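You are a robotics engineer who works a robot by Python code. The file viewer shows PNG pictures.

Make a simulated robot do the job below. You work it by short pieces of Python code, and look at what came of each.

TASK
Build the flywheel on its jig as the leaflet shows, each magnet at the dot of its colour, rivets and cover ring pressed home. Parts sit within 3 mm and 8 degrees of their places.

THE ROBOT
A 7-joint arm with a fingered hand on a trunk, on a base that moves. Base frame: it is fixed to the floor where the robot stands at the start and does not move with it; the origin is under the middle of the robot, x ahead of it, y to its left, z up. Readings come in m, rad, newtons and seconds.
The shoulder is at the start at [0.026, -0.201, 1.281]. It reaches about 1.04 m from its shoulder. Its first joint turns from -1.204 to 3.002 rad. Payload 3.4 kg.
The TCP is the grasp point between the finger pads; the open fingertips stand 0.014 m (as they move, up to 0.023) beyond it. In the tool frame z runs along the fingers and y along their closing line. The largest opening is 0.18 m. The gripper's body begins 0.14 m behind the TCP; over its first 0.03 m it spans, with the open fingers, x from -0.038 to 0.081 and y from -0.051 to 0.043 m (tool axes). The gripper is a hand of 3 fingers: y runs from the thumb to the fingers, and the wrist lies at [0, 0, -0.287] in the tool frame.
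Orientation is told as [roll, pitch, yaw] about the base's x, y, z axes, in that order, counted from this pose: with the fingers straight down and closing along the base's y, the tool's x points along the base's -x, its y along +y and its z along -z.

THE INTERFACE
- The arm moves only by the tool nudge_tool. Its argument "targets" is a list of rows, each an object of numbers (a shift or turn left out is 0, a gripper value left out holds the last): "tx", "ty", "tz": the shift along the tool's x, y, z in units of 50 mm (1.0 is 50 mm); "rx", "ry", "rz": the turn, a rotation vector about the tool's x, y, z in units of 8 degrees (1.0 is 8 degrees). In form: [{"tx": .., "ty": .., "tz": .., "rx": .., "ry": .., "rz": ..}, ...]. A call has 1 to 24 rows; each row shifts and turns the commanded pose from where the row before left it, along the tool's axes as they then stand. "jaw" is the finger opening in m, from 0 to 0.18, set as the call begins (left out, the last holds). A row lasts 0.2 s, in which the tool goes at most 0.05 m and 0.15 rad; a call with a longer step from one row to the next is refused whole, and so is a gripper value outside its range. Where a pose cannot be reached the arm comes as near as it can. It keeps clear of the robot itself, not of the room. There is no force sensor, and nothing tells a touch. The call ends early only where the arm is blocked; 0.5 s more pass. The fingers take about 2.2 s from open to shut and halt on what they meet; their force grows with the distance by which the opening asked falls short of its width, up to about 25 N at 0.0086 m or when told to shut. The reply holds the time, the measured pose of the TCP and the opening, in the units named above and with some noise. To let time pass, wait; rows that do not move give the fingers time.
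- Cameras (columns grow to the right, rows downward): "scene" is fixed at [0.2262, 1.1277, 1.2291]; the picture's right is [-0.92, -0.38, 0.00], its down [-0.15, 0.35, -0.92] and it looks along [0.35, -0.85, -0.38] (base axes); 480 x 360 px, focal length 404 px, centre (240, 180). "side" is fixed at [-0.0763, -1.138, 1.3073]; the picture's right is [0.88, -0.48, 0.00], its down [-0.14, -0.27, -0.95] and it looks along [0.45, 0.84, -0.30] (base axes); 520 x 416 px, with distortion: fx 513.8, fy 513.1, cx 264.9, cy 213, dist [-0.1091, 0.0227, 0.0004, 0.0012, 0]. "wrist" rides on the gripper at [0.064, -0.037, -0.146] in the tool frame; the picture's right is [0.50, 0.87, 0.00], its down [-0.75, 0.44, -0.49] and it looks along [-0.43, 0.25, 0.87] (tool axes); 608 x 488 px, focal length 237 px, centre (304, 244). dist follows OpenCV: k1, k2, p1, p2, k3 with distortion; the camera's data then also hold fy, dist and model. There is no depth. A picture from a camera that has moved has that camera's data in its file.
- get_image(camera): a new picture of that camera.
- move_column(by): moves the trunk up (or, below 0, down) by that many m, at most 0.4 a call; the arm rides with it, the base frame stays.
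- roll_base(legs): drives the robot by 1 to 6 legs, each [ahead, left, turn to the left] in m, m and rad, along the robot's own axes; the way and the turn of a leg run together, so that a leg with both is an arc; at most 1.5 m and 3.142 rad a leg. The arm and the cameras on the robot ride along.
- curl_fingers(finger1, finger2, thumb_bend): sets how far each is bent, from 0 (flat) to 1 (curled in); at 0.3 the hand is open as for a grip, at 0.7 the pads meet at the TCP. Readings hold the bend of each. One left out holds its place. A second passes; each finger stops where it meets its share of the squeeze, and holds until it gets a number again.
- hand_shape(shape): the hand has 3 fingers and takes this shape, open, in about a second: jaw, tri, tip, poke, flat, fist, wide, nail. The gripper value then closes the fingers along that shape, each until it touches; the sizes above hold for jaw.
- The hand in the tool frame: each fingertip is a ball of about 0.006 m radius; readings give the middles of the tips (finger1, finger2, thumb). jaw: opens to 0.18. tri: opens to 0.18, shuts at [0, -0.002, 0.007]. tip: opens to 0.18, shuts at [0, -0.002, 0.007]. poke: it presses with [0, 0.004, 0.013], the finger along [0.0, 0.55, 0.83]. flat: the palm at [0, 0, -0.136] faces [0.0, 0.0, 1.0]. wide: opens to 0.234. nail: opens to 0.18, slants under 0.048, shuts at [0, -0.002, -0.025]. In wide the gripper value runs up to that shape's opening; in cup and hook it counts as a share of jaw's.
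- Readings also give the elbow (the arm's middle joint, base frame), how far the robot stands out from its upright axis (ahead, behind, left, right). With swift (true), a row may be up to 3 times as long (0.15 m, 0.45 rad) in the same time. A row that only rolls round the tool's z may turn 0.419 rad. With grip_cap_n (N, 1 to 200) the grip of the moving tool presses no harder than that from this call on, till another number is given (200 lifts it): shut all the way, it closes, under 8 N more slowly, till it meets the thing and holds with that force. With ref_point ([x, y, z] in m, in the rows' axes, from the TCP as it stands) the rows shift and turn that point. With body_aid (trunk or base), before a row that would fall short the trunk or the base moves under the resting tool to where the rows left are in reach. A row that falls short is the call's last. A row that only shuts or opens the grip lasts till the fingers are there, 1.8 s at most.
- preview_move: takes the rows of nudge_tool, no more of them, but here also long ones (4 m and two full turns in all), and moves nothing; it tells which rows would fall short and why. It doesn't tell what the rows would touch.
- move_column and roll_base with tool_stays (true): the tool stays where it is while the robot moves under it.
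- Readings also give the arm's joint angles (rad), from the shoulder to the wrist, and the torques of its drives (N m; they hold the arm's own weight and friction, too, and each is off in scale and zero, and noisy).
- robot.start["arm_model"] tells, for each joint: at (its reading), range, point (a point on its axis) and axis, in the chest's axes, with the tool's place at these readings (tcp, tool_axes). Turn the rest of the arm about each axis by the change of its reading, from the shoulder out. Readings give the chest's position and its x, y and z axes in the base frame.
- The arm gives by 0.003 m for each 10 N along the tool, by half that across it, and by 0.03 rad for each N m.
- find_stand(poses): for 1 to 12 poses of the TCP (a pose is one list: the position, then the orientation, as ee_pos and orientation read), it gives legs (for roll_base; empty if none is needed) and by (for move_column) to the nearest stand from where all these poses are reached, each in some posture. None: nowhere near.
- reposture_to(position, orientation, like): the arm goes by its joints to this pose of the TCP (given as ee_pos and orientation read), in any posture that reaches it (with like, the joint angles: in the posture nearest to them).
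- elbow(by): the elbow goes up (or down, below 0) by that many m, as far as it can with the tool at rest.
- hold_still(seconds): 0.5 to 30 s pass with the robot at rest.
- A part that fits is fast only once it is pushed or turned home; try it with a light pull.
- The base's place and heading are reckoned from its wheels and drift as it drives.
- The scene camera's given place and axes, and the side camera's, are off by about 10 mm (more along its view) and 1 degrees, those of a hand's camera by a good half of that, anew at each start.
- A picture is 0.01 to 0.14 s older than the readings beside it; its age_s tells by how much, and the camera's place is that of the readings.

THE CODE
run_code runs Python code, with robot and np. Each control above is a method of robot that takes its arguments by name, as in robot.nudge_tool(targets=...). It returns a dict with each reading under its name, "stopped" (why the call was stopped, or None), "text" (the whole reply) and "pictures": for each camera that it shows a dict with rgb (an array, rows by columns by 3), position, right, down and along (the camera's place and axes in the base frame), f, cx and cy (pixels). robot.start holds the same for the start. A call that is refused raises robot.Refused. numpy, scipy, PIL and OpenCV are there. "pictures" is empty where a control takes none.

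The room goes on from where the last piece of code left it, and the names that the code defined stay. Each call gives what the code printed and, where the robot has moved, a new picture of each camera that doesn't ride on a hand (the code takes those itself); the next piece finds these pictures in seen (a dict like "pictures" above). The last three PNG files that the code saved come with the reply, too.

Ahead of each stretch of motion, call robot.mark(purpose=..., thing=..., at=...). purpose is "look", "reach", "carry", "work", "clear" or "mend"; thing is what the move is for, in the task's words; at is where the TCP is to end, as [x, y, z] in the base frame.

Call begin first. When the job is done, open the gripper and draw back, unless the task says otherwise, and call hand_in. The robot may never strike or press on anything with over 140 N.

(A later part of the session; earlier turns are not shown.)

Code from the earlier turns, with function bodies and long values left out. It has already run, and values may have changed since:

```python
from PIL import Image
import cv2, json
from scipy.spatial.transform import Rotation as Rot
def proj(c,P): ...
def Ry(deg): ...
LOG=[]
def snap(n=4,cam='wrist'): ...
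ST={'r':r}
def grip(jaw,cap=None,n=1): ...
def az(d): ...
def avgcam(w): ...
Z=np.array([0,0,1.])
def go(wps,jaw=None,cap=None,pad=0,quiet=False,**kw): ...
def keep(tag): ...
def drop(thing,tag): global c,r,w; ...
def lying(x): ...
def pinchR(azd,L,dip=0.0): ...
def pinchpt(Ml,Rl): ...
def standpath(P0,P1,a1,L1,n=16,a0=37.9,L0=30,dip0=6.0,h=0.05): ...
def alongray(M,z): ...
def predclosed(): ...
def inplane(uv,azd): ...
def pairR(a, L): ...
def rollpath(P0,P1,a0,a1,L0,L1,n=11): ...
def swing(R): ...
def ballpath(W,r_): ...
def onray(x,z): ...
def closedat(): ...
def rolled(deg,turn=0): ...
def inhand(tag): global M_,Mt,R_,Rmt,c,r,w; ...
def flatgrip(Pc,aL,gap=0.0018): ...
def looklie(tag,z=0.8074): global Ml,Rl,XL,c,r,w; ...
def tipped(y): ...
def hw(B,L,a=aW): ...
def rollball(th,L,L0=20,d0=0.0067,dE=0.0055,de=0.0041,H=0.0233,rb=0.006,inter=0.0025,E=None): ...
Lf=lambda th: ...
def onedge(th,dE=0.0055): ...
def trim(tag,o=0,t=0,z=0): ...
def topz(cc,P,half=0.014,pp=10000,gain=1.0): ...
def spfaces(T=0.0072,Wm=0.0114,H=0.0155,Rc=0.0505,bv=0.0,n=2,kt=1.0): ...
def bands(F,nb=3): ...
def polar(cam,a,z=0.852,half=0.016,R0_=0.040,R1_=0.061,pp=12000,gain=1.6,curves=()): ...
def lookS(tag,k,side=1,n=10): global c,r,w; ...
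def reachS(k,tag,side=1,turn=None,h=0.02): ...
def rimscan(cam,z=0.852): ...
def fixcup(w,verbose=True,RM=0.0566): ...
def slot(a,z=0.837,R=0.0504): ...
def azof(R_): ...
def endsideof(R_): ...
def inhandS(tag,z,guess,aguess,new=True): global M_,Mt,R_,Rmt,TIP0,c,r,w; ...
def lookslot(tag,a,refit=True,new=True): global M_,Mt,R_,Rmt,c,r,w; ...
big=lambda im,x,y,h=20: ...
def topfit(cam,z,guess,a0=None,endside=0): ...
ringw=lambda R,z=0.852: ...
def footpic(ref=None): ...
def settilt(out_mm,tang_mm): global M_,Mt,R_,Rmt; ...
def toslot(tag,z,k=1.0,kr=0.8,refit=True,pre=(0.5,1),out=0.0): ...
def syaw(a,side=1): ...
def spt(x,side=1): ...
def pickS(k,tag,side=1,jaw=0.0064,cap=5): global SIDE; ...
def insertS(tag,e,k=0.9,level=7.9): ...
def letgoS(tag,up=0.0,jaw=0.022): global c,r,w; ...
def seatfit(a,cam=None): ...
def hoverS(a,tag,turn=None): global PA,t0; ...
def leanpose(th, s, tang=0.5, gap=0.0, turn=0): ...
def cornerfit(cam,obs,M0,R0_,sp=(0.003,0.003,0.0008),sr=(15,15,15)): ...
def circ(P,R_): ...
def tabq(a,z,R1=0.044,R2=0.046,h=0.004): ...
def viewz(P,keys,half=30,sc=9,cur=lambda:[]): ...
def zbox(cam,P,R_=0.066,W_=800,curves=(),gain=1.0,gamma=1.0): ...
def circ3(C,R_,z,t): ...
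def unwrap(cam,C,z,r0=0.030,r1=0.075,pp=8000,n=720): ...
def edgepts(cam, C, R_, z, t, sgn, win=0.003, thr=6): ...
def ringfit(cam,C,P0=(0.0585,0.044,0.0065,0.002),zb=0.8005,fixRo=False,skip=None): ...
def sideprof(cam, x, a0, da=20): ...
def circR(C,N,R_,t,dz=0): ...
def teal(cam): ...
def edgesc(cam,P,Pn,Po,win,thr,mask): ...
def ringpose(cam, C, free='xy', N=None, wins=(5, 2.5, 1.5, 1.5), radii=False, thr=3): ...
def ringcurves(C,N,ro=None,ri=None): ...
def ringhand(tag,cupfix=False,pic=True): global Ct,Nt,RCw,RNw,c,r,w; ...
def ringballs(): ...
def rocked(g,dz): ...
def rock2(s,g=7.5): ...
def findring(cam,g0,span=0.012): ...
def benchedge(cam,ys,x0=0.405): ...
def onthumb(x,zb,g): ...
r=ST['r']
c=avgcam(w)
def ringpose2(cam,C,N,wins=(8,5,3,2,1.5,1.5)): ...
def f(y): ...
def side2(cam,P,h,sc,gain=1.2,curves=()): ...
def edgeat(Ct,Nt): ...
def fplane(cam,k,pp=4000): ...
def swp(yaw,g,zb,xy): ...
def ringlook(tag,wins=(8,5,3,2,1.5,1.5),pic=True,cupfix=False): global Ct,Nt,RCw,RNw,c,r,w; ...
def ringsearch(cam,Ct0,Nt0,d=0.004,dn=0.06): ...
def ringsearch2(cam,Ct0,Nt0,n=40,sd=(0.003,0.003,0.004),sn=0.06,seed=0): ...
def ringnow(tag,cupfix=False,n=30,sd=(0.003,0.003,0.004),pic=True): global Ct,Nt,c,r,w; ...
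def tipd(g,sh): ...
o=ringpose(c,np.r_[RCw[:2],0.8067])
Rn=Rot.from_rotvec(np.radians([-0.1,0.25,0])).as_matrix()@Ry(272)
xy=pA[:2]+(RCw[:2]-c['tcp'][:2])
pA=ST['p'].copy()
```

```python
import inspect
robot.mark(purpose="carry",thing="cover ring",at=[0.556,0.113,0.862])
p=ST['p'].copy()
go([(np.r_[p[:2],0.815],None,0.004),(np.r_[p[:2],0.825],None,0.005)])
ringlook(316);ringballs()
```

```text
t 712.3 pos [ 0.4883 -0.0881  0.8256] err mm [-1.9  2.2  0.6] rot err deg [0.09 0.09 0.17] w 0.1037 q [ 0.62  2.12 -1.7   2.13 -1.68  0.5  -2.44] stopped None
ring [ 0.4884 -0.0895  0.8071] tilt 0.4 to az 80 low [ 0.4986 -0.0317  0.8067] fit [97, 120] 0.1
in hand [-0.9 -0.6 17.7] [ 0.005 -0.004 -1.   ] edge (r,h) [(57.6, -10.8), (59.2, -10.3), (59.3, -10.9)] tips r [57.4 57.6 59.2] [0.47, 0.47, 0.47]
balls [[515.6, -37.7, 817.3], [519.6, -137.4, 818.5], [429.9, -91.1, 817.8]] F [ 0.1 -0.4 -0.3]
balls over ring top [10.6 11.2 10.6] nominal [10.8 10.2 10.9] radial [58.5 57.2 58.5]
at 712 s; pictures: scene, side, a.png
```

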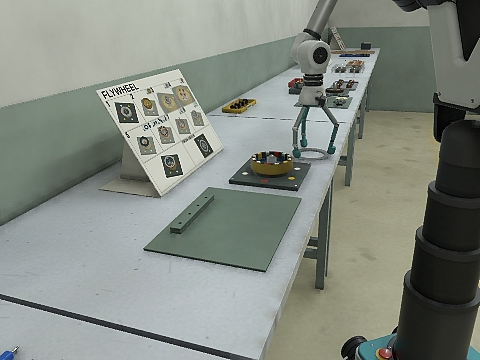

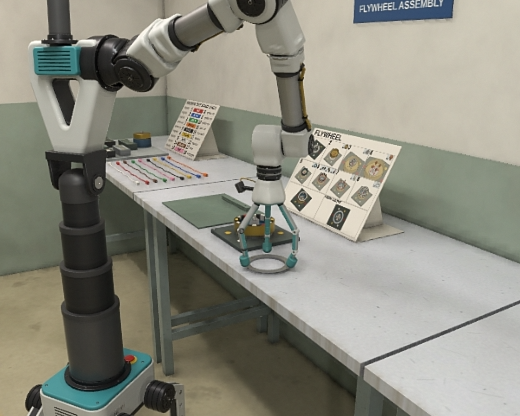

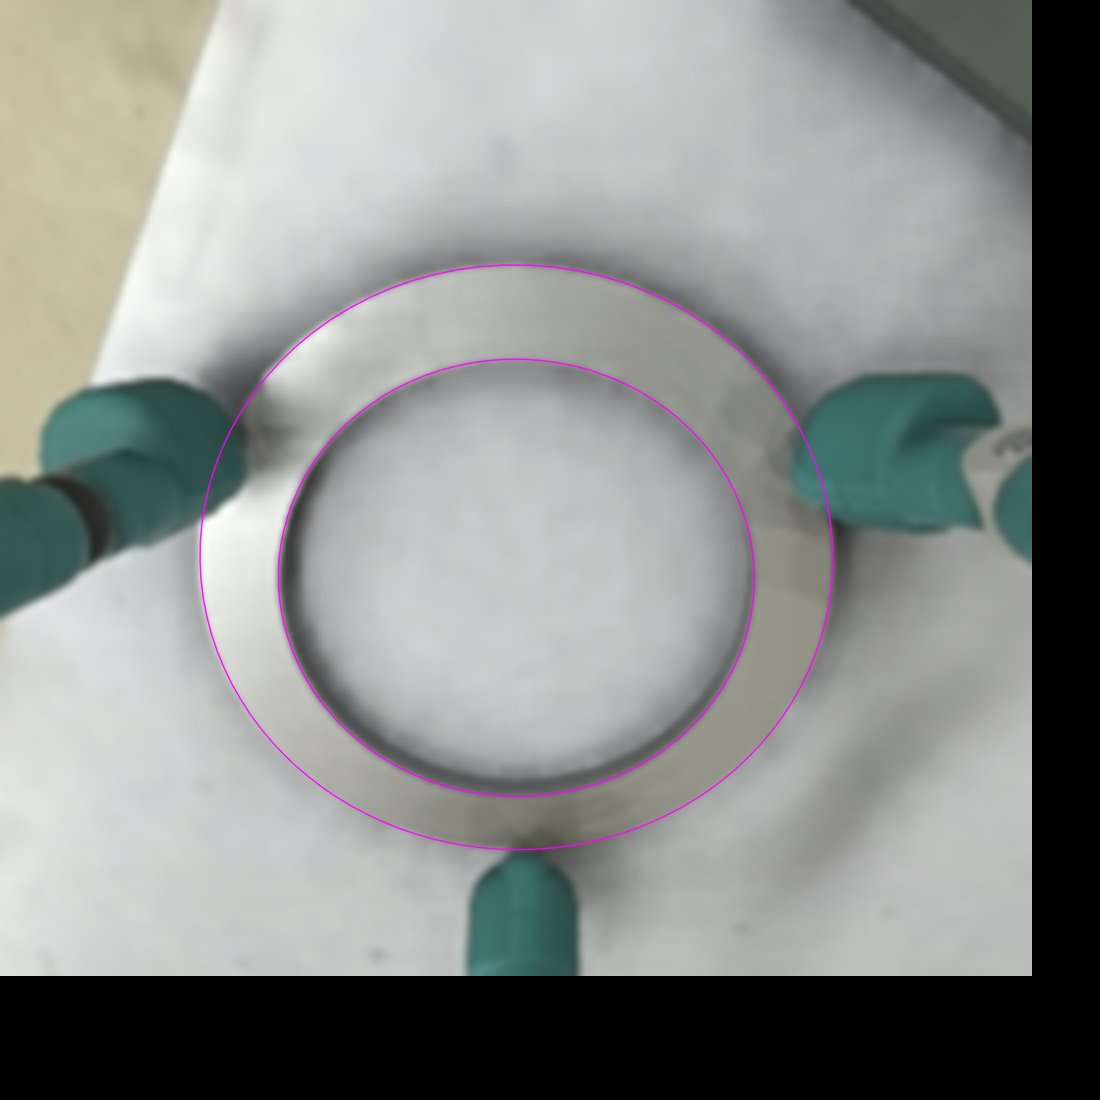

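```python
for i,L in list(enumerate(LOG))[-75:]:
    T=np.array(L['fingertips'])*1000
    print(i,L['clock'],np.round(L['ee_pos'],4),np.round(np.degrees(L['orientation']),0),L['gripper_width'],L['shape'],np.linalg.norm(T[:,:2],axis=1).round(1),T[:,2].round(1),L['bend'])
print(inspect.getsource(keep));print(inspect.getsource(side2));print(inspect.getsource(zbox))
print(sorted(set(L['shape'] for L in LOG)))
```

```text
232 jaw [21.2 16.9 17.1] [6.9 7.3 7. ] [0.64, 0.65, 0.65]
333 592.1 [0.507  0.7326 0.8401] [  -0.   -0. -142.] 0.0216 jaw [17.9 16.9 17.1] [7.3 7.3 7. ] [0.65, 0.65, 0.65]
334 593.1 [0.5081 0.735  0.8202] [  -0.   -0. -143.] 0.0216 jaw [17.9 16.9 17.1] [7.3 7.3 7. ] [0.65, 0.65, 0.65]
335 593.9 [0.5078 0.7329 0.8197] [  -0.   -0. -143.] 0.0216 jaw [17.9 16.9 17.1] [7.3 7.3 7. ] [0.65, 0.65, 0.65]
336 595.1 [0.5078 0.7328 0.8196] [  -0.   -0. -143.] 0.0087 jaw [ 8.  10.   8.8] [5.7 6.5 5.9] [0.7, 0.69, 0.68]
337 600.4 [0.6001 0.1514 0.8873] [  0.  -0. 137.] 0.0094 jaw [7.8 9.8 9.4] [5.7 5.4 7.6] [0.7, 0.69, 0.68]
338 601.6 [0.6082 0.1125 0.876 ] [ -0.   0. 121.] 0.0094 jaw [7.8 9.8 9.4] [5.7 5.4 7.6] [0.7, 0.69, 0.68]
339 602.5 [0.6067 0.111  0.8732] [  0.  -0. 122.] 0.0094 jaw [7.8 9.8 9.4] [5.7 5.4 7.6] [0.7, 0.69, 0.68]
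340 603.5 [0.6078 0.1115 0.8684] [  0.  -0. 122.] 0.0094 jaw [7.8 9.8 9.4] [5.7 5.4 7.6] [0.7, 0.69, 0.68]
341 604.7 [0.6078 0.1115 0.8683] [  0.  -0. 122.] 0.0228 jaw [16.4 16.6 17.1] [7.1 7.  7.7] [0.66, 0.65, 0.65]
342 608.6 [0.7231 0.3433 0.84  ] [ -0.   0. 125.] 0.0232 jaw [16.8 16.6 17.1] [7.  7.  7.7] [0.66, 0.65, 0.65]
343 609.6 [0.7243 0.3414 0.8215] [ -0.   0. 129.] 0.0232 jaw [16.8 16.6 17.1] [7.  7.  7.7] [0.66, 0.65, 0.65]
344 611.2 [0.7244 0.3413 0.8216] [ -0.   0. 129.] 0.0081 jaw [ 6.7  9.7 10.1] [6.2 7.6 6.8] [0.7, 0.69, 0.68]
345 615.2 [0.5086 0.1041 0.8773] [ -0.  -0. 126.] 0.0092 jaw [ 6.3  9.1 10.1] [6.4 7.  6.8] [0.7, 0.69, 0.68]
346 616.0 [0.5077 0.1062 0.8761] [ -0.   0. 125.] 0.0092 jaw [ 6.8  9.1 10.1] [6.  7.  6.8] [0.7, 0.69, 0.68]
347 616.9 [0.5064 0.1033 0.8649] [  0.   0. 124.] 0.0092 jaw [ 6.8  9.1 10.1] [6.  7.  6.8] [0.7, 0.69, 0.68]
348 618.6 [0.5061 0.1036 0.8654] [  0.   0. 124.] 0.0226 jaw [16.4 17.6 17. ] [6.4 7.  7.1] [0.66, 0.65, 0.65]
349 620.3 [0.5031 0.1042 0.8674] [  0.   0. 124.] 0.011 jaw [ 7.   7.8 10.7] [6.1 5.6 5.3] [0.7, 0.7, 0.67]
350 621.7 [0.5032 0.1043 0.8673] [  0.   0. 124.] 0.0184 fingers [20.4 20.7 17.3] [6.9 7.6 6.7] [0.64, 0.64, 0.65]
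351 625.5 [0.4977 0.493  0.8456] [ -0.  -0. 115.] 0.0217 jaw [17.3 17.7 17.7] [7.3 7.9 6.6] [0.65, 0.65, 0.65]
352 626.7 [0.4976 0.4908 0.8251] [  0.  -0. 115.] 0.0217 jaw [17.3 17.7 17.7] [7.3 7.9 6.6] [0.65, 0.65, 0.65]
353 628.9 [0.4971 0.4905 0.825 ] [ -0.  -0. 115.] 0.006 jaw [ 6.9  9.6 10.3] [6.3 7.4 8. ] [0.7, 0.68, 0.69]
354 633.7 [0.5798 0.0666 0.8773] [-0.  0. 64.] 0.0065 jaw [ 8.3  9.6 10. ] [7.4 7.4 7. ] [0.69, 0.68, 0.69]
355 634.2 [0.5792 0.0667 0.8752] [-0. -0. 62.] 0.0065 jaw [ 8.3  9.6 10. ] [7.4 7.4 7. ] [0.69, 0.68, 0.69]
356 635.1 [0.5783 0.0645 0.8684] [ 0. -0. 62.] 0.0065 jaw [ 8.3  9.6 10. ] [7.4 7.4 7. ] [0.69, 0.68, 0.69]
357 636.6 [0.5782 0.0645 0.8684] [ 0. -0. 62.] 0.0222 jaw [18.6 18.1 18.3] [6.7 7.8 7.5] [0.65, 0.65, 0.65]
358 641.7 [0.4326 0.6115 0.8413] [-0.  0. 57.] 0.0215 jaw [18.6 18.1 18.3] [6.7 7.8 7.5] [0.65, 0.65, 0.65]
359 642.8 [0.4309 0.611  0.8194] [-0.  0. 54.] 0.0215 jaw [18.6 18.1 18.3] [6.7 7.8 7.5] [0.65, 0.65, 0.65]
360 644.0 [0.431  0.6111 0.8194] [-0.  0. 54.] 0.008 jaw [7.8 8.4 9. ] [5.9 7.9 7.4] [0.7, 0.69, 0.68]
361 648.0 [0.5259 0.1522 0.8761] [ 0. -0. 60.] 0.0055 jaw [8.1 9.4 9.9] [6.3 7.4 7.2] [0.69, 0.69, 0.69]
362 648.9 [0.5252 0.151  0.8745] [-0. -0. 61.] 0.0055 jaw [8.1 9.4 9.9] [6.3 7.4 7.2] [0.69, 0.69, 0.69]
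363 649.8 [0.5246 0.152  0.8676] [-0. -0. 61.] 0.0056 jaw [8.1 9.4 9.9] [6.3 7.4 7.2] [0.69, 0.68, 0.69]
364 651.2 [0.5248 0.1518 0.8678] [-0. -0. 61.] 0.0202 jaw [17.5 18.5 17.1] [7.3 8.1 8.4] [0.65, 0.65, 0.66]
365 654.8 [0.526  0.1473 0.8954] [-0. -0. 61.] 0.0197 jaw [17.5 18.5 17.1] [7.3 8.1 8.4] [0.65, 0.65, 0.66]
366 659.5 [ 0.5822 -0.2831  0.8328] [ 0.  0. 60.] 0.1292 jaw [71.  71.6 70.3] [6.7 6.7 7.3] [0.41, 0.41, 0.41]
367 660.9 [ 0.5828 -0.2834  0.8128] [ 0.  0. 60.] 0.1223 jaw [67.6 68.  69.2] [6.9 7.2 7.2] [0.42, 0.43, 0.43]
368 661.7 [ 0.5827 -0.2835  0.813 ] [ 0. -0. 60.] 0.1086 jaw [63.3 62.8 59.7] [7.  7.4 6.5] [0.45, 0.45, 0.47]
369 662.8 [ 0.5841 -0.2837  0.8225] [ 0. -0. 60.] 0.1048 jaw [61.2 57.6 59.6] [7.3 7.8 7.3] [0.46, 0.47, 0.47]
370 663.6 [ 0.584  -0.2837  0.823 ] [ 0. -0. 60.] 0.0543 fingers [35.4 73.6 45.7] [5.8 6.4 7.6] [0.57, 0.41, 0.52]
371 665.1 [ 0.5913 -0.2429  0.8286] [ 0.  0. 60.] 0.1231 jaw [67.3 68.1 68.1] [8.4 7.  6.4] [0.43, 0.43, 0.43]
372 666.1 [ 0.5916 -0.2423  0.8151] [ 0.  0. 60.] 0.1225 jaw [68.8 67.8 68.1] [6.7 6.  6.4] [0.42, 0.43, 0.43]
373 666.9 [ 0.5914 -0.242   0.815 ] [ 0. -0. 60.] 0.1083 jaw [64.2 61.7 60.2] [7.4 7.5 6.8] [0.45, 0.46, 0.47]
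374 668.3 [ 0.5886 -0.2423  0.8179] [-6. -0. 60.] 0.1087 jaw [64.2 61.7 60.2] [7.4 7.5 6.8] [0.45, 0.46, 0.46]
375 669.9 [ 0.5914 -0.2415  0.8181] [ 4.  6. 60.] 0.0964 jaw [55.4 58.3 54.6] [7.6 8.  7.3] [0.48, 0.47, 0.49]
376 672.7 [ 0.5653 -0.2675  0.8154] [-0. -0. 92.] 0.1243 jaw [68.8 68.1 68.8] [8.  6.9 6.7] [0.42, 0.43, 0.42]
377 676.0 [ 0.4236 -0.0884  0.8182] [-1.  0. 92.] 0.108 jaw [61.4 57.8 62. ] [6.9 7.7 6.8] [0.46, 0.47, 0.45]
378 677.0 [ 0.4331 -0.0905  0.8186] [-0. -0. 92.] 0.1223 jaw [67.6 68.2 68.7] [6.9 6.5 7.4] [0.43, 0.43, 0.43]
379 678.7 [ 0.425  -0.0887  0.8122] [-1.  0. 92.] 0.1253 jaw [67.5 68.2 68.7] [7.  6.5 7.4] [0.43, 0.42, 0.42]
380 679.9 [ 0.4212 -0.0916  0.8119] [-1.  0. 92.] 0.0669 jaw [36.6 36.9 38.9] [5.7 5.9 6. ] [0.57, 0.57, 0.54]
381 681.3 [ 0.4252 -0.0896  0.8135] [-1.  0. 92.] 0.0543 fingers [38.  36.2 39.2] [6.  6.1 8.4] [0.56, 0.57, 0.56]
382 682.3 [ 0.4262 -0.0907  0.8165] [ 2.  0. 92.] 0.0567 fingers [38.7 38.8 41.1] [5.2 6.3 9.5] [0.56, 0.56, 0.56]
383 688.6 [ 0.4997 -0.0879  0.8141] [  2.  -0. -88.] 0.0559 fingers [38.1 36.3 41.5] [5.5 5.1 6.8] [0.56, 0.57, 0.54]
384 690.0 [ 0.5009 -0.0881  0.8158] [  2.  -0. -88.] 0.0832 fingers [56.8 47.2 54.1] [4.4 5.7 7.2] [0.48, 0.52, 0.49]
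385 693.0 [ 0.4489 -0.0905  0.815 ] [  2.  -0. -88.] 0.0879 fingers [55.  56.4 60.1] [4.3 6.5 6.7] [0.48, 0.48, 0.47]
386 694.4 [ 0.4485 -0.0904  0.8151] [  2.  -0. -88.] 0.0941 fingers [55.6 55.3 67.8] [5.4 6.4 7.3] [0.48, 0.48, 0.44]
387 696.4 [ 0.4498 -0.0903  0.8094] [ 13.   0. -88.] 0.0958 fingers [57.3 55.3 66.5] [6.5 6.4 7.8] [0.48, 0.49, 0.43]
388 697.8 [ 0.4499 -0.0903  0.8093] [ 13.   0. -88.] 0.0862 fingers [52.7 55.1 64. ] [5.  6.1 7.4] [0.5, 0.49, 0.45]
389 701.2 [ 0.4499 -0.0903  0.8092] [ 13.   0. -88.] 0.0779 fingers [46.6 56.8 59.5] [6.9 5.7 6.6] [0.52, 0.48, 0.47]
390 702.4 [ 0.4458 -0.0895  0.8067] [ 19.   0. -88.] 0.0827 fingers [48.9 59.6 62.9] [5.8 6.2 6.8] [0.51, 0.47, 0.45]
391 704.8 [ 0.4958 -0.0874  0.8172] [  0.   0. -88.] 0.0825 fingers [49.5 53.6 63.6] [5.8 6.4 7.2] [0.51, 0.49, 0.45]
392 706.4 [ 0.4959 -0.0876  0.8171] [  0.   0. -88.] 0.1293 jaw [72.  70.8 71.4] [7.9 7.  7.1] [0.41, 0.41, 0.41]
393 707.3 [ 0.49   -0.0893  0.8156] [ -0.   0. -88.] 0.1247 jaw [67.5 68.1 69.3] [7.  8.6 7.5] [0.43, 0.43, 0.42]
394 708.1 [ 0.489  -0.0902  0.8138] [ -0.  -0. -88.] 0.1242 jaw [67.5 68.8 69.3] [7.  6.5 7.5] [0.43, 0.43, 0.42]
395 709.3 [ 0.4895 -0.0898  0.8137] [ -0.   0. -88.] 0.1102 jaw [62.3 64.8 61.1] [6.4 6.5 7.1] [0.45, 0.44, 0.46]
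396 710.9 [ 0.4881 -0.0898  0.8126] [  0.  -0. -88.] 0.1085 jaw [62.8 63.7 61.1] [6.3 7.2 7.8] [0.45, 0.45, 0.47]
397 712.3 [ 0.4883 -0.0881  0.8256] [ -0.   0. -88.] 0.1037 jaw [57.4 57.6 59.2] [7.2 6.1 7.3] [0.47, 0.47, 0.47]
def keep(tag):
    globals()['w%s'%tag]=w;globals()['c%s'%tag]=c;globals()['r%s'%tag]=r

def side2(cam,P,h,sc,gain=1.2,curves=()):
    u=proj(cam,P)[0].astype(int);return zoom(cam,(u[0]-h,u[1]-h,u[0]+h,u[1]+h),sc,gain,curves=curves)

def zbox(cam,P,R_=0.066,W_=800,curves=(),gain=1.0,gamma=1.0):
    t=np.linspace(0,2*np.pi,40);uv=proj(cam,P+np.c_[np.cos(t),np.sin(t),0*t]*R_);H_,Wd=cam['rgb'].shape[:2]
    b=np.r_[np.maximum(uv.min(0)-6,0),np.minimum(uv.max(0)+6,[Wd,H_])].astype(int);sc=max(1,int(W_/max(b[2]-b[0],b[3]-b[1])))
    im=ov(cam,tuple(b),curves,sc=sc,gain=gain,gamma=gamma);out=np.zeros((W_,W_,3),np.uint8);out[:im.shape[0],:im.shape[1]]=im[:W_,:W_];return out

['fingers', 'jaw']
at 712 s; pictures: none, as the robot has not moved
```

```python
def crop(cam,P,h,sc,gain=1.2):
    u=proj(cam,P)[0].astype(int);im=np.clip(cam['rgb'],0,255).astype(np.uint8)
    im=np.pad(im,((h,h),(h,h),(0,0)));sub=im[u[1]:u[1]+2*h,u[0]:u[0]+2*h]
    return np.clip(cv2.resize(sub,None,fx=sc,fy=sc,interpolation=cv2.INTER_CUBIC)*gain,0,255).astype(np.uint8)
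rowsI=[]
for cc,rr in ((c315,r315),(c316,r316)):
    T=np.array(rr['fingertips']);rowsI.append(np.hstack([crop(cc,cc['tcp']+cc['Rt']@t,30,8) for t in T]))
Image.fromarray(np.vstack(rowsI)).save('a.png')
Image.fromarray(np.clip(cv2.resize(c316['rgb'],None,fx=2,fy=2,interpolation=cv2.INTER_CUBIC),0,255).astype(np.uint8)).save('b.png')
s_=snap(16,'side');sc_=snap(16,'scene')
Image.fromarray(np.hstack([crop(s_,np.array([0.488,-0.089,0.85]),45,8),crop(sc_,np.array([0.488,-0.089,0.85]),45,8)])).save('c.png')
```

```text
at 712 s; pictures: a.png, b.png, c.png
```

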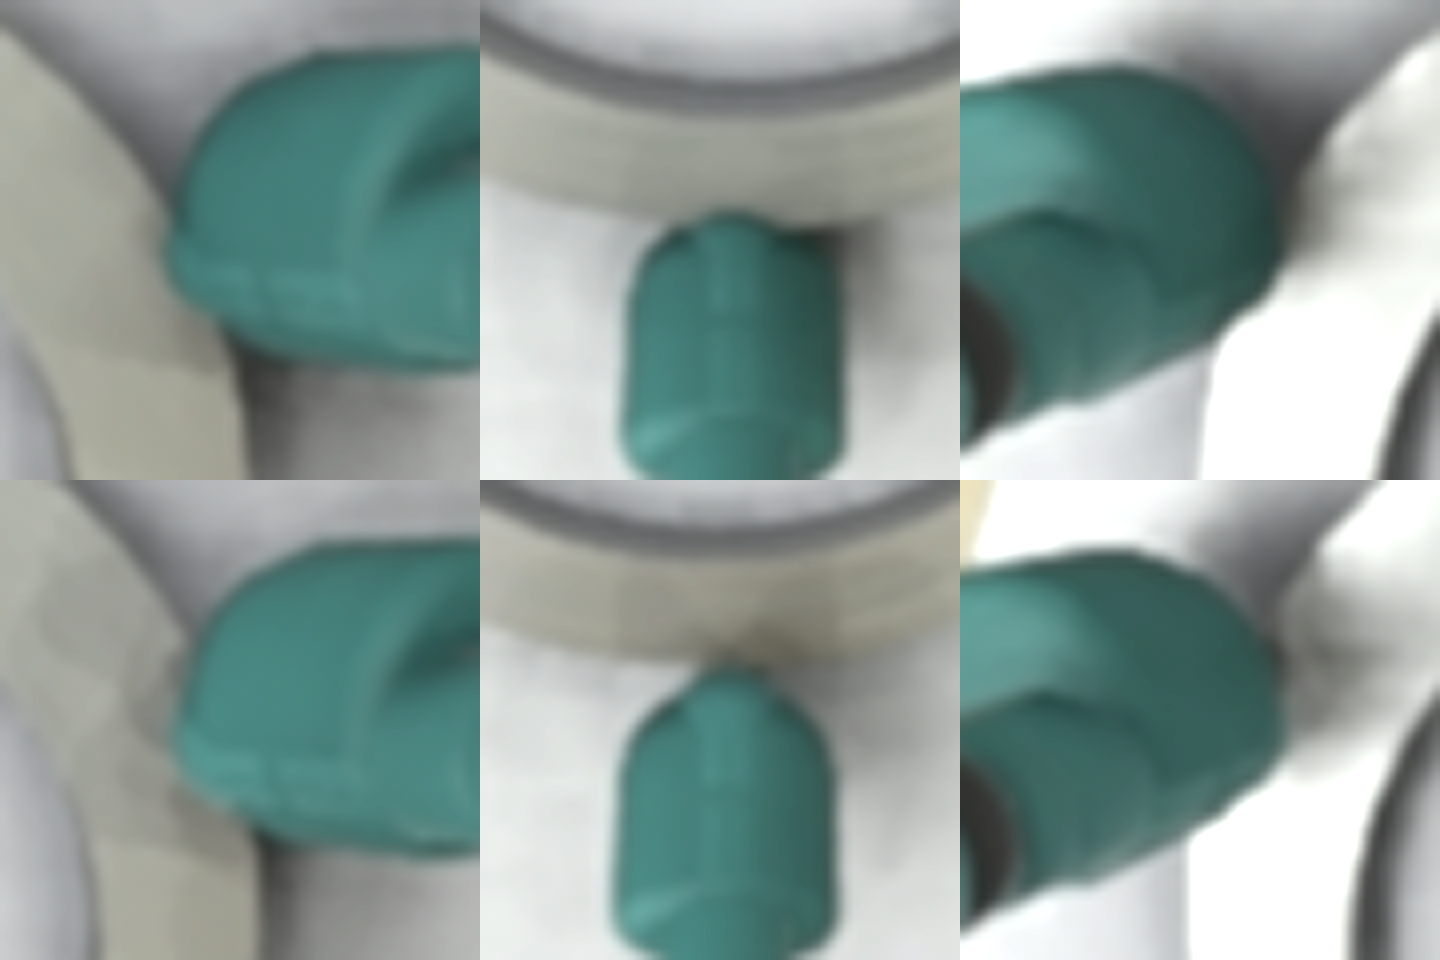

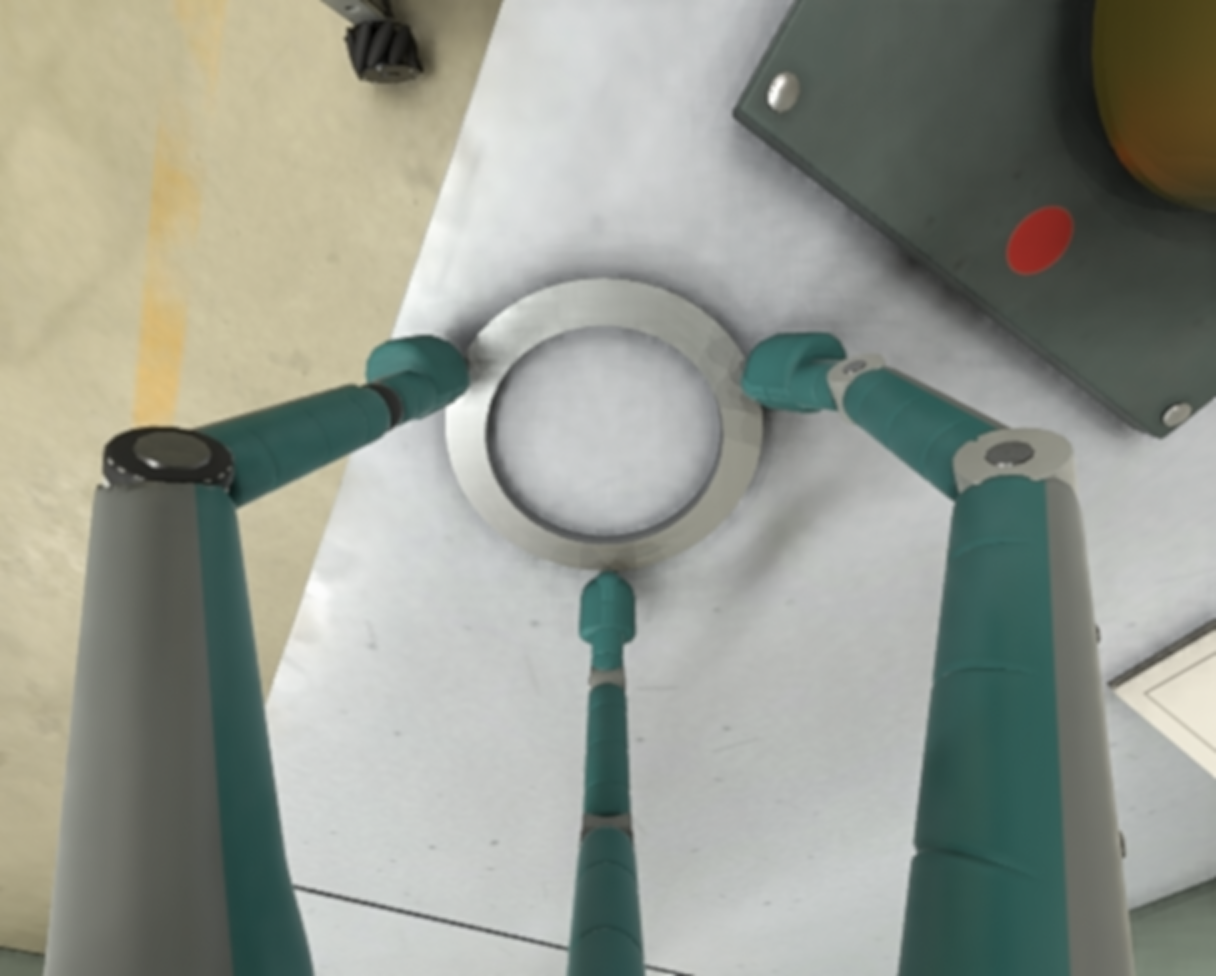

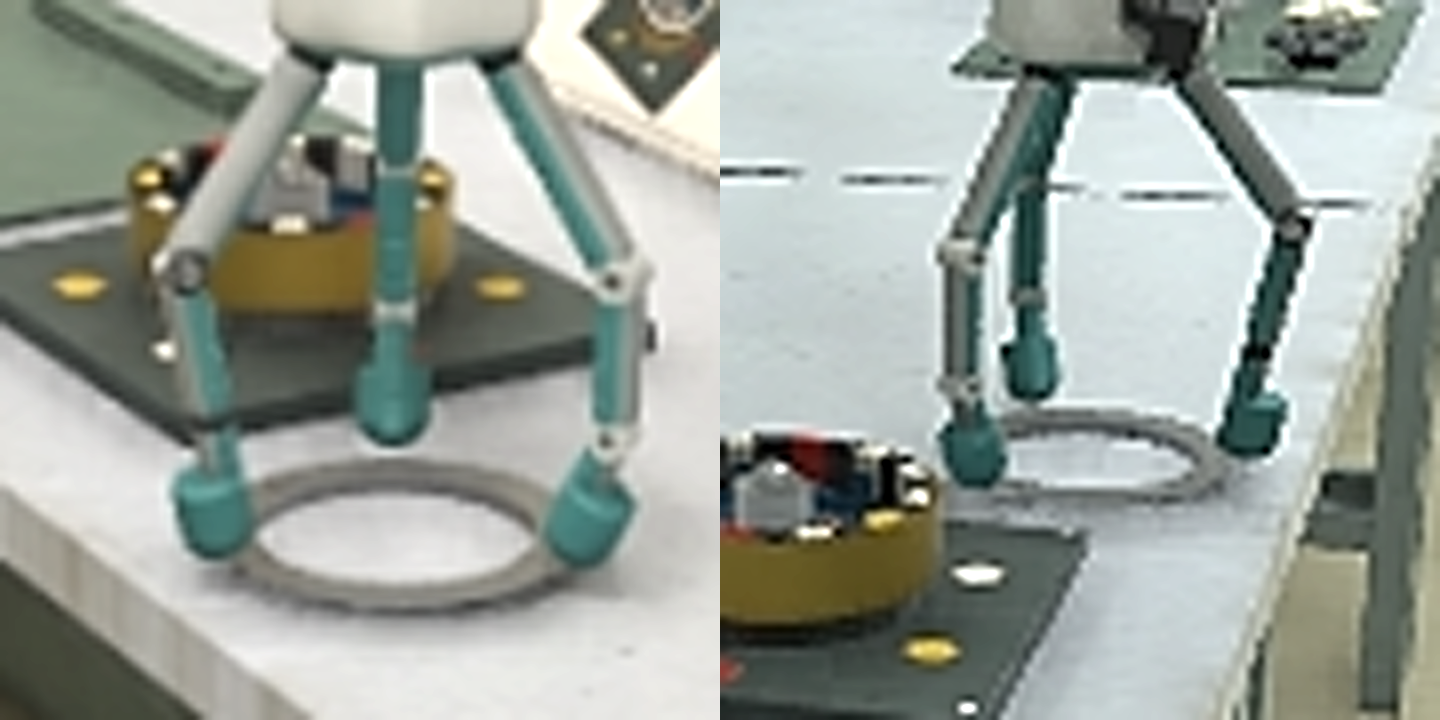

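```python
for i,L in list(enumerate(LOG))[:330]:
    if L['gripper_width']>0.05:
        T=np.array(L['fingertips'])*1000
        print(i,L['clock'],np.round(L['ee_pos'],4),np.round(np.degrees(L['orientation']),0),L['gripper_width'],L['shape'],np.linalg.norm(T[:,:2],axis=1).round(1),T[:,2].round(1),L['bend'])
```

```text
0 9.6 [0.7519 0.0195 0.9653] [-26. -14.  64.] 0.1801 jaw [96.3 96.4 95.5] [6.7 6.3 6.5] [0.3, 0.3, 0.3]
1 11.4 [ 0.5706 -0.0718  0.9304] [-0. -0. 60.] 0.1801 jaw [96.3 96.4 95.5] [6.7 6.3 6.5] [0.3, 0.3, 0.3]
2 12.7 [ 0.5679 -0.0994  0.8343] [-0. -0. 60.] 0.1415 jaw [75.5 75.1 74.6] [7.8 8.3 7.7] [0.4, 0.4, 0.39]
3 13.3 [ 0.5676 -0.0995  0.8243] [ 0. -0. 60.] 0.1401 jaw [76.5 75.8 75.4] [8.2 8.2 6.9] [0.39, 0.39, 0.39]
4 14.6 [ 0.5679 -0.0996  0.8244] [-0. -0. 60.] 0.1077 jaw [61.5 60.2 60.9] [6.8 7.4 6.5] [0.45, 0.46, 0.47]
5 15.8 [ 0.566  -0.0853  0.8953] [ 0. -0. 68.] 0.1077 jaw [61.5 61.  59.4] [6.8 6.2 6.6] [0.45, 0.46, 0.47]
6 18.2 [0.5557 0.1146 0.8921] [  0.   0. 134.] 0.108 jaw [61.5 59.7 61.3] [6.8 7.1 6. ] [0.45, 0.46, 0.47]
7 19.1 [0.5566 0.1134 0.8605] [  0.  -0. 134.] 0.1079 jaw [62.  60.5 61.3] [7.2 6.  6. ] [0.45, 0.46, 0.47]
8 20.2 [0.5555 0.1134 0.849 ] [  0.  -0. 134.] 0.1079 jaw [62.  60.5 60.1] [7.2 6.  6.9] [0.45, 0.46, 0.47]
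9 22.0 [0.5554 0.1138 0.8449] [  0.  -0. 134.] 0.1307 jaw [72.7 71.4 72.8] [8.2 7.  7.3] [0.41, 0.41, 0.41]
10 23.3 [0.5571 0.0901 0.9159] [ -0.  -0. 126.] 0.1307 jaw [72.7 71.4 72.8] [8.2 7.  7.3] [0.41, 0.41, 0.41]
11 27.5 [ 0.518  -0.482   0.8737] [  0.   0. 160.] 0.0549 jaw [34.  34.2 33.7] [7.9 6.7 7.4] [0.58, 0.58, 0.58]
12 28.7 [ 0.519  -0.4854  0.8268] [  0.  -0. 160.] 0.0549 jaw [34.  34.2 33.7] [7.9 6.7 7.4] [0.58, 0.58, 0.58]
73 117.6 [0.744  0.568  0.8229] [ 37.  46. -64.] 0.0517 fingers [55.5 17.  17.6] [10.8  7.   6.7] [0.48, 0.65, 0.65]
74 119.0 [0.744  0.568  0.8229] [ 37.  46. -64.] 0.0947 fingers [100.2  14.1  15.8] [1.5 6.8 6.3] [0.27, 0.66, 0.65]
75 120.0 [0.7436 0.5667 0.8173] [ 37.  46. -64.] 0.112 fingers [118.3  15.9  15.5] [-4.6  6.5  7.3] [0.15, 0.66, 0.66]
76 120.8 [0.7447 0.568  0.8164] [ 37.  46. -64.] 0.1224 fingers [128.1  14.1  15. ] [-9.3  6.9  6.3] [0.08, 0.66, 0.65]
77 122.2 [0.7448 0.5681 0.8161] [ 37.  46. -64.] 0.1292 fingers [136.2  10.9  12. ] [-12.6   7.1   6.5] [0.02, 0.68, 0.67]
78 123.3 [0.7447 0.5698 0.8244] [ 37.  46. -64.] 0.1293 fingers [136.2  11.9  14.3] [-12.6   6.7   7.5] [0.02, 0.68, 0.66]
79 124.7 [0.7447 0.5699 0.8243] [ 37.  46. -64.] 0.1294 fingers [136.2  11.8  14.3] [-12.6   7.6   7.5] [0.02, 0.68, 0.67]
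80 135.1 [0.5769 0.1343 0.8557] [  -7.  -12. -103.] 0.1278 fingers [136.2   7.9  11.6] [-12.6   6.5   7.1] [0.02, 0.69, 0.68]
89 156.9 [ 0.5622 -0.0779  0.8254] [37. 46. -6.] 0.1317 fingers [135.1  17.4  18.7] [-13.9   7.3   7.2] [0.02, 0.65, 0.64]
90 157.7 [ 0.5623 -0.0778  0.8262] [37. 46. -6.] 0.1287 fingers [135.1  15.8  12.9] [-13.9   7.4   6.2] [0.02, 0.66, 0.67]
91 159.3 [ 0.5623 -0.0779  0.8169] [37. 46. -6.] 0.1294 fingers [136.   13.5  12.9] [-12.9   7.6   6.2] [0.02, 0.66, 0.67]
92 160.5 [ 0.5626 -0.0782  0.8165] [37. 46. -6.] 0.1274 fingers [136.   12.4   9.8] [-12.9   7.7   8.3] [0.02, 0.67, 0.69]
93 161.0 [ 0.5628 -0.0779  0.8161] [37. 46. -6.] 0.1275 fingers [136.   11.7   9.6] [-12.9   8.6   7.9] [0.02, 0.67, 0.69]
94 162.2 [ 0.5629 -0.0769  0.8265] [37. 46. -6.] 0.1267 fingers [136.    8.    8.3] [-12.9   6.    7.2] [0.02, 0.7, 0.69]
223 395.9 [ 0.7865 -0.1966  0.8628] [  -0.    0. -172.] 0.1193 jaw [66.  66.4 66.8] [7.3 7.8 7.1] [0.44, 0.43, 0.43]
224 396.9 [ 0.7901 -0.1984  0.8278] [  -0.    0. -172.] 0.1035 jaw [57.8 57.8 58.4] [7.4 8.3 7. ] [0.47, 0.47, 0.47]
225 397.5 [ 0.7893 -0.1991  0.8257] [  -0.    0. -172.] 0.1034 jaw [57.8 57.8 58.4] [7.4 8.3 7. ] [0.47, 0.47, 0.47]
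226 398.6 [ 0.7892 -0.1991  0.8256] [  -0.    0. -172.] 0.0875 jaw [50.2 51.3 50.8] [7.1 7.9 7. ] [0.51, 0.5, 0.51]
227 403.1 [0.5545 0.1148 0.8849] [  -0.    0. -148.] 0.0874 jaw [50.2 51.3 50.8] [7.1 7.9 7. ] [0.51, 0.5, 0.51]
228 403.7 [0.5554 0.1113 0.8792] [  -0.    0. -148.] 0.0874 jaw [51.1 51.3 50.8] [6.8 7.9 7. ] [0.51, 0.5, 0.51]
229 404.3 [0.5557 0.1132 0.877 ] [  -0.    0. -148.] 0.0874 jaw [51.1 51.3 50.8] [6.8 7.9 7. ] [0.51, 0.5, 0.51]
230 405.2 [0.5565 0.1144 0.8731] [  -0.    0. -148.] 0.0874 jaw [50.1 51.3 50.8] [6.  7.9 7. ] [0.51, 0.5, 0.51]
231 405.9 [0.5558 0.1136 0.8683] [  -0.    0. -148.] 0.0874 jaw [50.1 51.3 50.8] [6.  7.9 7. ] [0.51, 0.5, 0.51]
232 407.0 [0.5559 0.1135 0.8684] [  -0.    0. -148.] 0.0976 jaw [55.3 55.8 55.8] [6.9 6.9 7.1] [0.48, 0.48, 0.48]
282 499.2 [0.3966 0.4352 0.8317] [-21. -22.  74.] 0.0796 jaw [46.2 45.5 45.7] [6.9 6.4 7.3] [0.52, 0.52, 0.52]
283 500.0 [0.3938 0.4343 0.8108] [-21. -22.  73.] 0.0796 jaw [46.2 45.5 45.7] [6.9 6.4 7.3] [0.52, 0.52, 0.52]
284 500.6 [0.3915 0.4334 0.8099] [-23. -21.  75.] 0.0796 jaw [46.2 45.5 45.7] [6.9 6.4 7.3] [0.52, 0.52, 0.52]
287 512.5 [0.3925 0.44   0.8459] [ 29.   4. -79.] 0.0674 jaw [40.3 40.  39.7] [7.  8.4 6.4] [0.55, 0.55, 0.55]
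288 513.5 [0.3822 0.4463 0.8254] [ 30.   0. -65.] 0.0674 jaw [40.3 40.  39.7] [7.  8.4 6.4] [0.55, 0.55, 0.55]
289 514.3 [0.382  0.445  0.8048] [ 30.   0. -64.] 0.0674 jaw [40.3 40.  39.7] [7.  8.4 6.4] [0.55, 0.55, 0.55]
290 515.2 [0.3826 0.4458 0.8077] [ 30.  -1. -64.] 0.0674 jaw [40.3 40.  39.7] [7.  8.4 6.4] [0.55, 0.55, 0.55]
291 515.9 [0.3809 0.4451 0.8071] [ 30.  -1. -64.] 0.0674 jaw [40.3 40.  39.7] [7.  8.4 6.4] [0.55, 0.55, 0.55]
at 712 s; pictures: none, as the robot has not moved
```

```python
RC0=RCw.copy()
robot.mark(purpose="mend",thing="cover ring",at=[0.447,-0.091,0.835])
u=az(182)
Rn=Ry(272)
print(np.round(Rn-ST['R'],3))
go([(np.r_[(RC0+0.02*u)[:2],0.845],Rn,0.03),(np.r_[(RC0+0.041*u)[:2],0.85],Rn,0.03)],cap=200)
r=robot.hand_shape(shape='nail');ST['r']=r;LOG.append({k:v for k,v in r.items() if k!='pictures'});print(r['text'])
go([(np.r_[(RC0+0.041*u)[:2],0.84],Rn,0.0015)],jaw=0.04)
r=ST['r'];print(r['text'])
w=snap(16);c=avgcam(w);keep(317)
Image.fromarray(np.clip(cv2.resize(c['rgb'],None,fx=2,fy=2,interpolation=cv2.INTER_CUBIC),0,255).astype(np.uint8)).save('b.png')
s_=snap(16,'side');sc_=snap(16,'scene')
Image.fromarray(np.hstack([crop(s_,np.array([0.45,-0.089,0.86]),45,8),crop(sc_,np.array([0.45,-0.089,0.86]),45,8)])).save('c.png')
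```

```text
[[ 0.     0.     0.004]
 [ 0.     0.     0.002]
 [ 0.002  0.004 -0.   ]]
t 713.3 pos [ 0.4466 -0.0896  0.8513] err mm [-0.8  1.4  1.3] rot err deg [ 0.24 -0.22  0.17] w 0.1048 q [ 0.62  2.24 -1.75  2.26 -1.75  0.47 -2.41] stopped None
clock: 714.2
ee_pos: [0.4466, -0.0885, 0.8502]
orientation: [0.001, 0.005, -1.534]
gripper_width: 0.1795
shape: nail
bend: [0.3, 0.3, 0.3]
fingertips: [[0.0836, 0.0486, 0.007], [-0.0829, 0.0477, 0.0071], [0.0003, -0.096, 0.0072]]
joint angles: [0.625, 2.232, -1.749, 2.257, -1.752, 0.468, -2.409]
joint torques: [-4.2, 13.79, 4.27, 2.36, 0.4, 0.04, 0.0]
elbow: [0.3549, -0.2176, 1.461]
trunk travel left (down, up): [-0.396, 0.146]
robot x, y, heading: [0.0959, 0.2473, 0.695]
stands out: [0.265, 0.271, 0.258, 0.616]
chest position: [0.1035, 0.2474, 1.29]
chest axes: [[0.7693, 0.6387, -0.0161], [-0.6387, 0.7694, 0.0059], [0.0161, 0.0057, 0.9999]]
t 716.2 pos [ 0.447  -0.0908  0.8401] err mm [-0.4  0.2  0.1] rot err deg [ 0.23 -0.11  0.17] w 0.0445 q [ 0.63  2.2  -1.76  2.24 -1.78  0.46 -2.38] stopped None
clock: 716.2
ee_pos: [0.447, -0.0908, 0.8401]
orientation: [0.002, 0.004, -1.533]
gripper_width: 0.0445
shape: nail
bend: [0.65, 0.65, 0.48]
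fingertips: [[0.0246, 0.014, -0.0244], [-0.0238, 0.014, -0.0233], [0.0002, -0.0286, -0.0232]]
joint angles: [0.63, 2.204, -1.765, 2.241, -1.785, 0.461, -2.375]
joint torques: [-3.68, 13.64, 4.31, 2.07, 0.25, 0.14, -0.03]
elbow: [0.3604, -0.2208, 1.4515]
joints allow a turn about the tool's z of: [5.76, -2.094]
trunk travel left (down, up): [-0.396, 0.146]
robot x, y, heading: [0.0959, 0.2474, 0.695]
stands out: [0.265, 0.271, 0.258, 0.62]
chest position: [0.1035, 0.2474, 1.29]
chest axes: [[0.7693, 0.6387, -0.0161], [-0.6387, 0.7694, 0.006], [0.0162, 0.0057, 0.9999]]
at 716 s; pictures: scene, side, b.png, c.png
```

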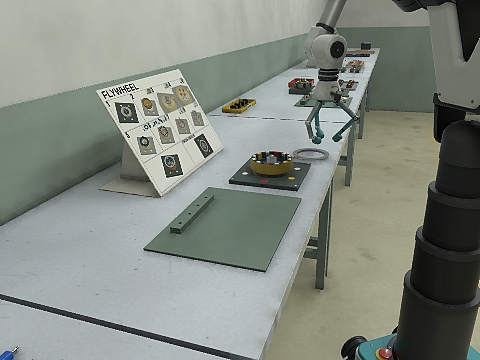

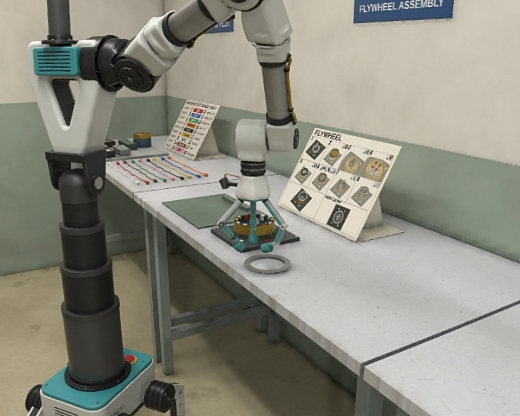

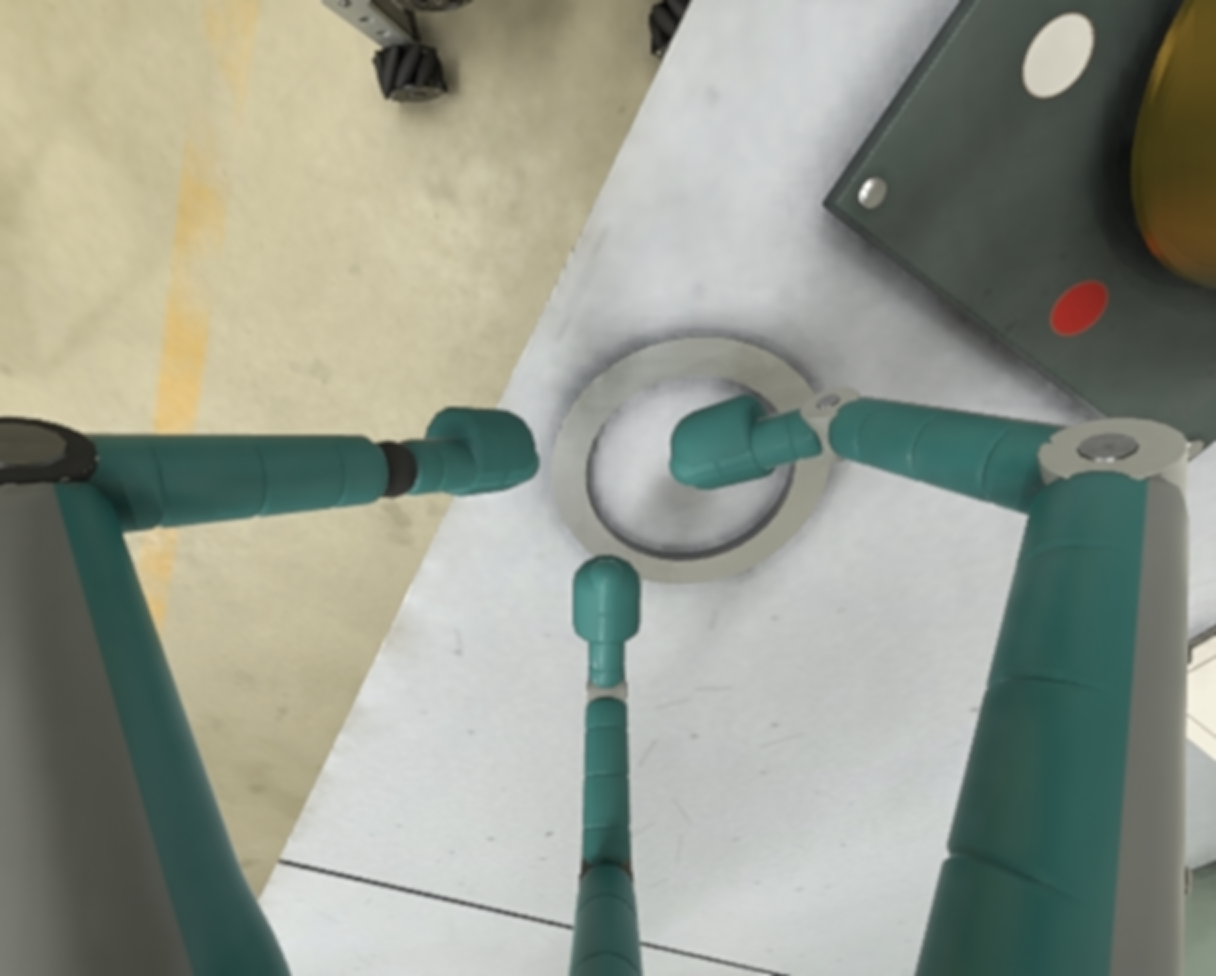

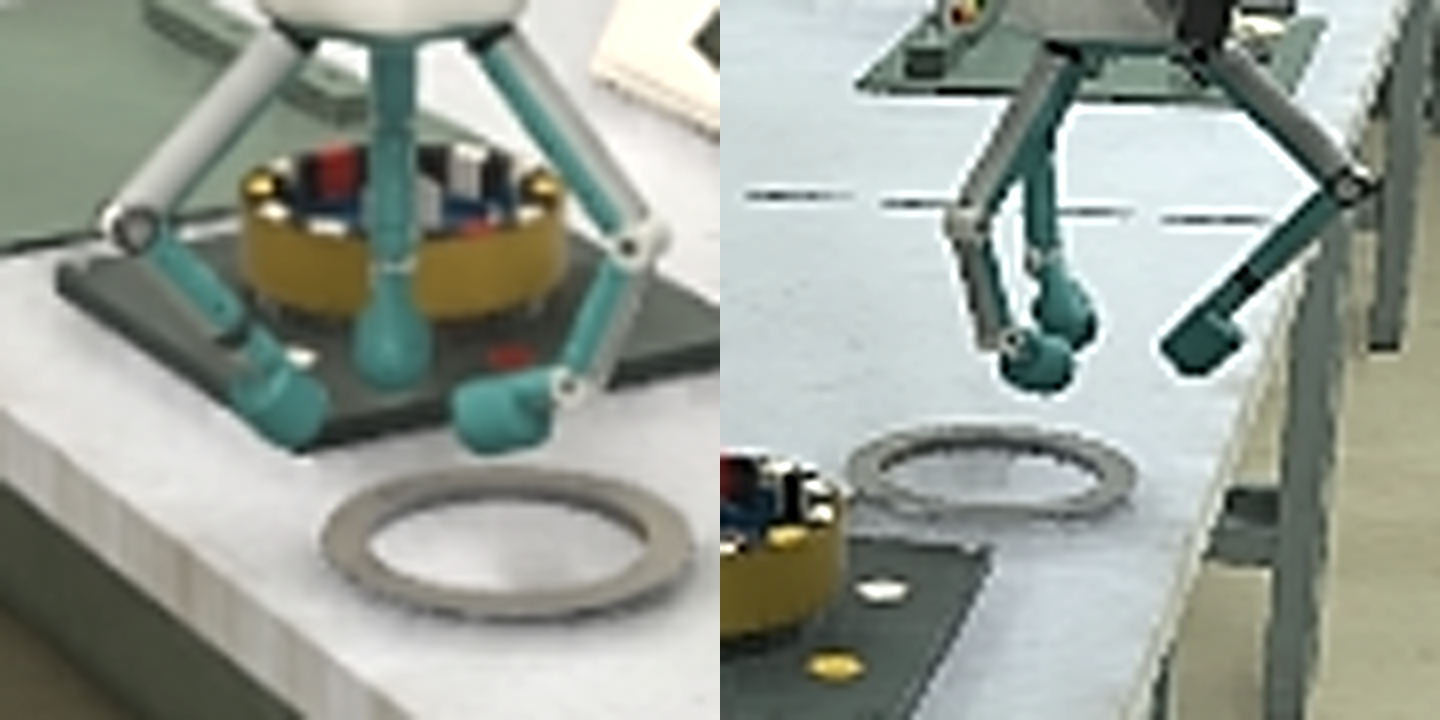

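```python
robot.mark(purpose="mend",thing="cover ring",at=[0.4884,-0.0895,0.838])
go([(np.r_[RC0[:2]+[0.0015,-0.001],0.838],Rn,0.007)],jaw=0.128,pad=1)
r=ST['r'];print(r['fingertips'],r['bend'])
w=snap(16);c=avgcam(w);keep(318)
Image.fromarray(np.clip(cv2.resize(c['rgb'],None,fx=2,fy=2,interpolation=cv2.INTER_CUBIC),0,255).astype(np.uint8)).save('b.png')
s_=snap(16,'side');sc_=snap(16,'scene')
Image.fromarray(np.hstack([crop(s_,np.array([0.488,-0.089,0.86]),45,8),crop(sc_,np.array([0.488,-0.089,0.86]),45,8)])).save('c.png')
```

```text
t 718.2 pos [ 0.4891 -0.0896  0.8379] err mm [-0.8  0.9 -0.1] rot err deg [ 0.23 -0.11  0.17] w 0.1263 q [ 0.62  2.16 -1.7   2.15 -1.64  0.5  -2.49] stopped None
[[0.0608, 0.036, 0.0071], [-0.0603, 0.0346, 0.0065], [0.0006, -0.0703, 0.0071]] [0.42, 0.42, 0.42]
at 718 s; pictures: scene, side, b.png, c.png
```

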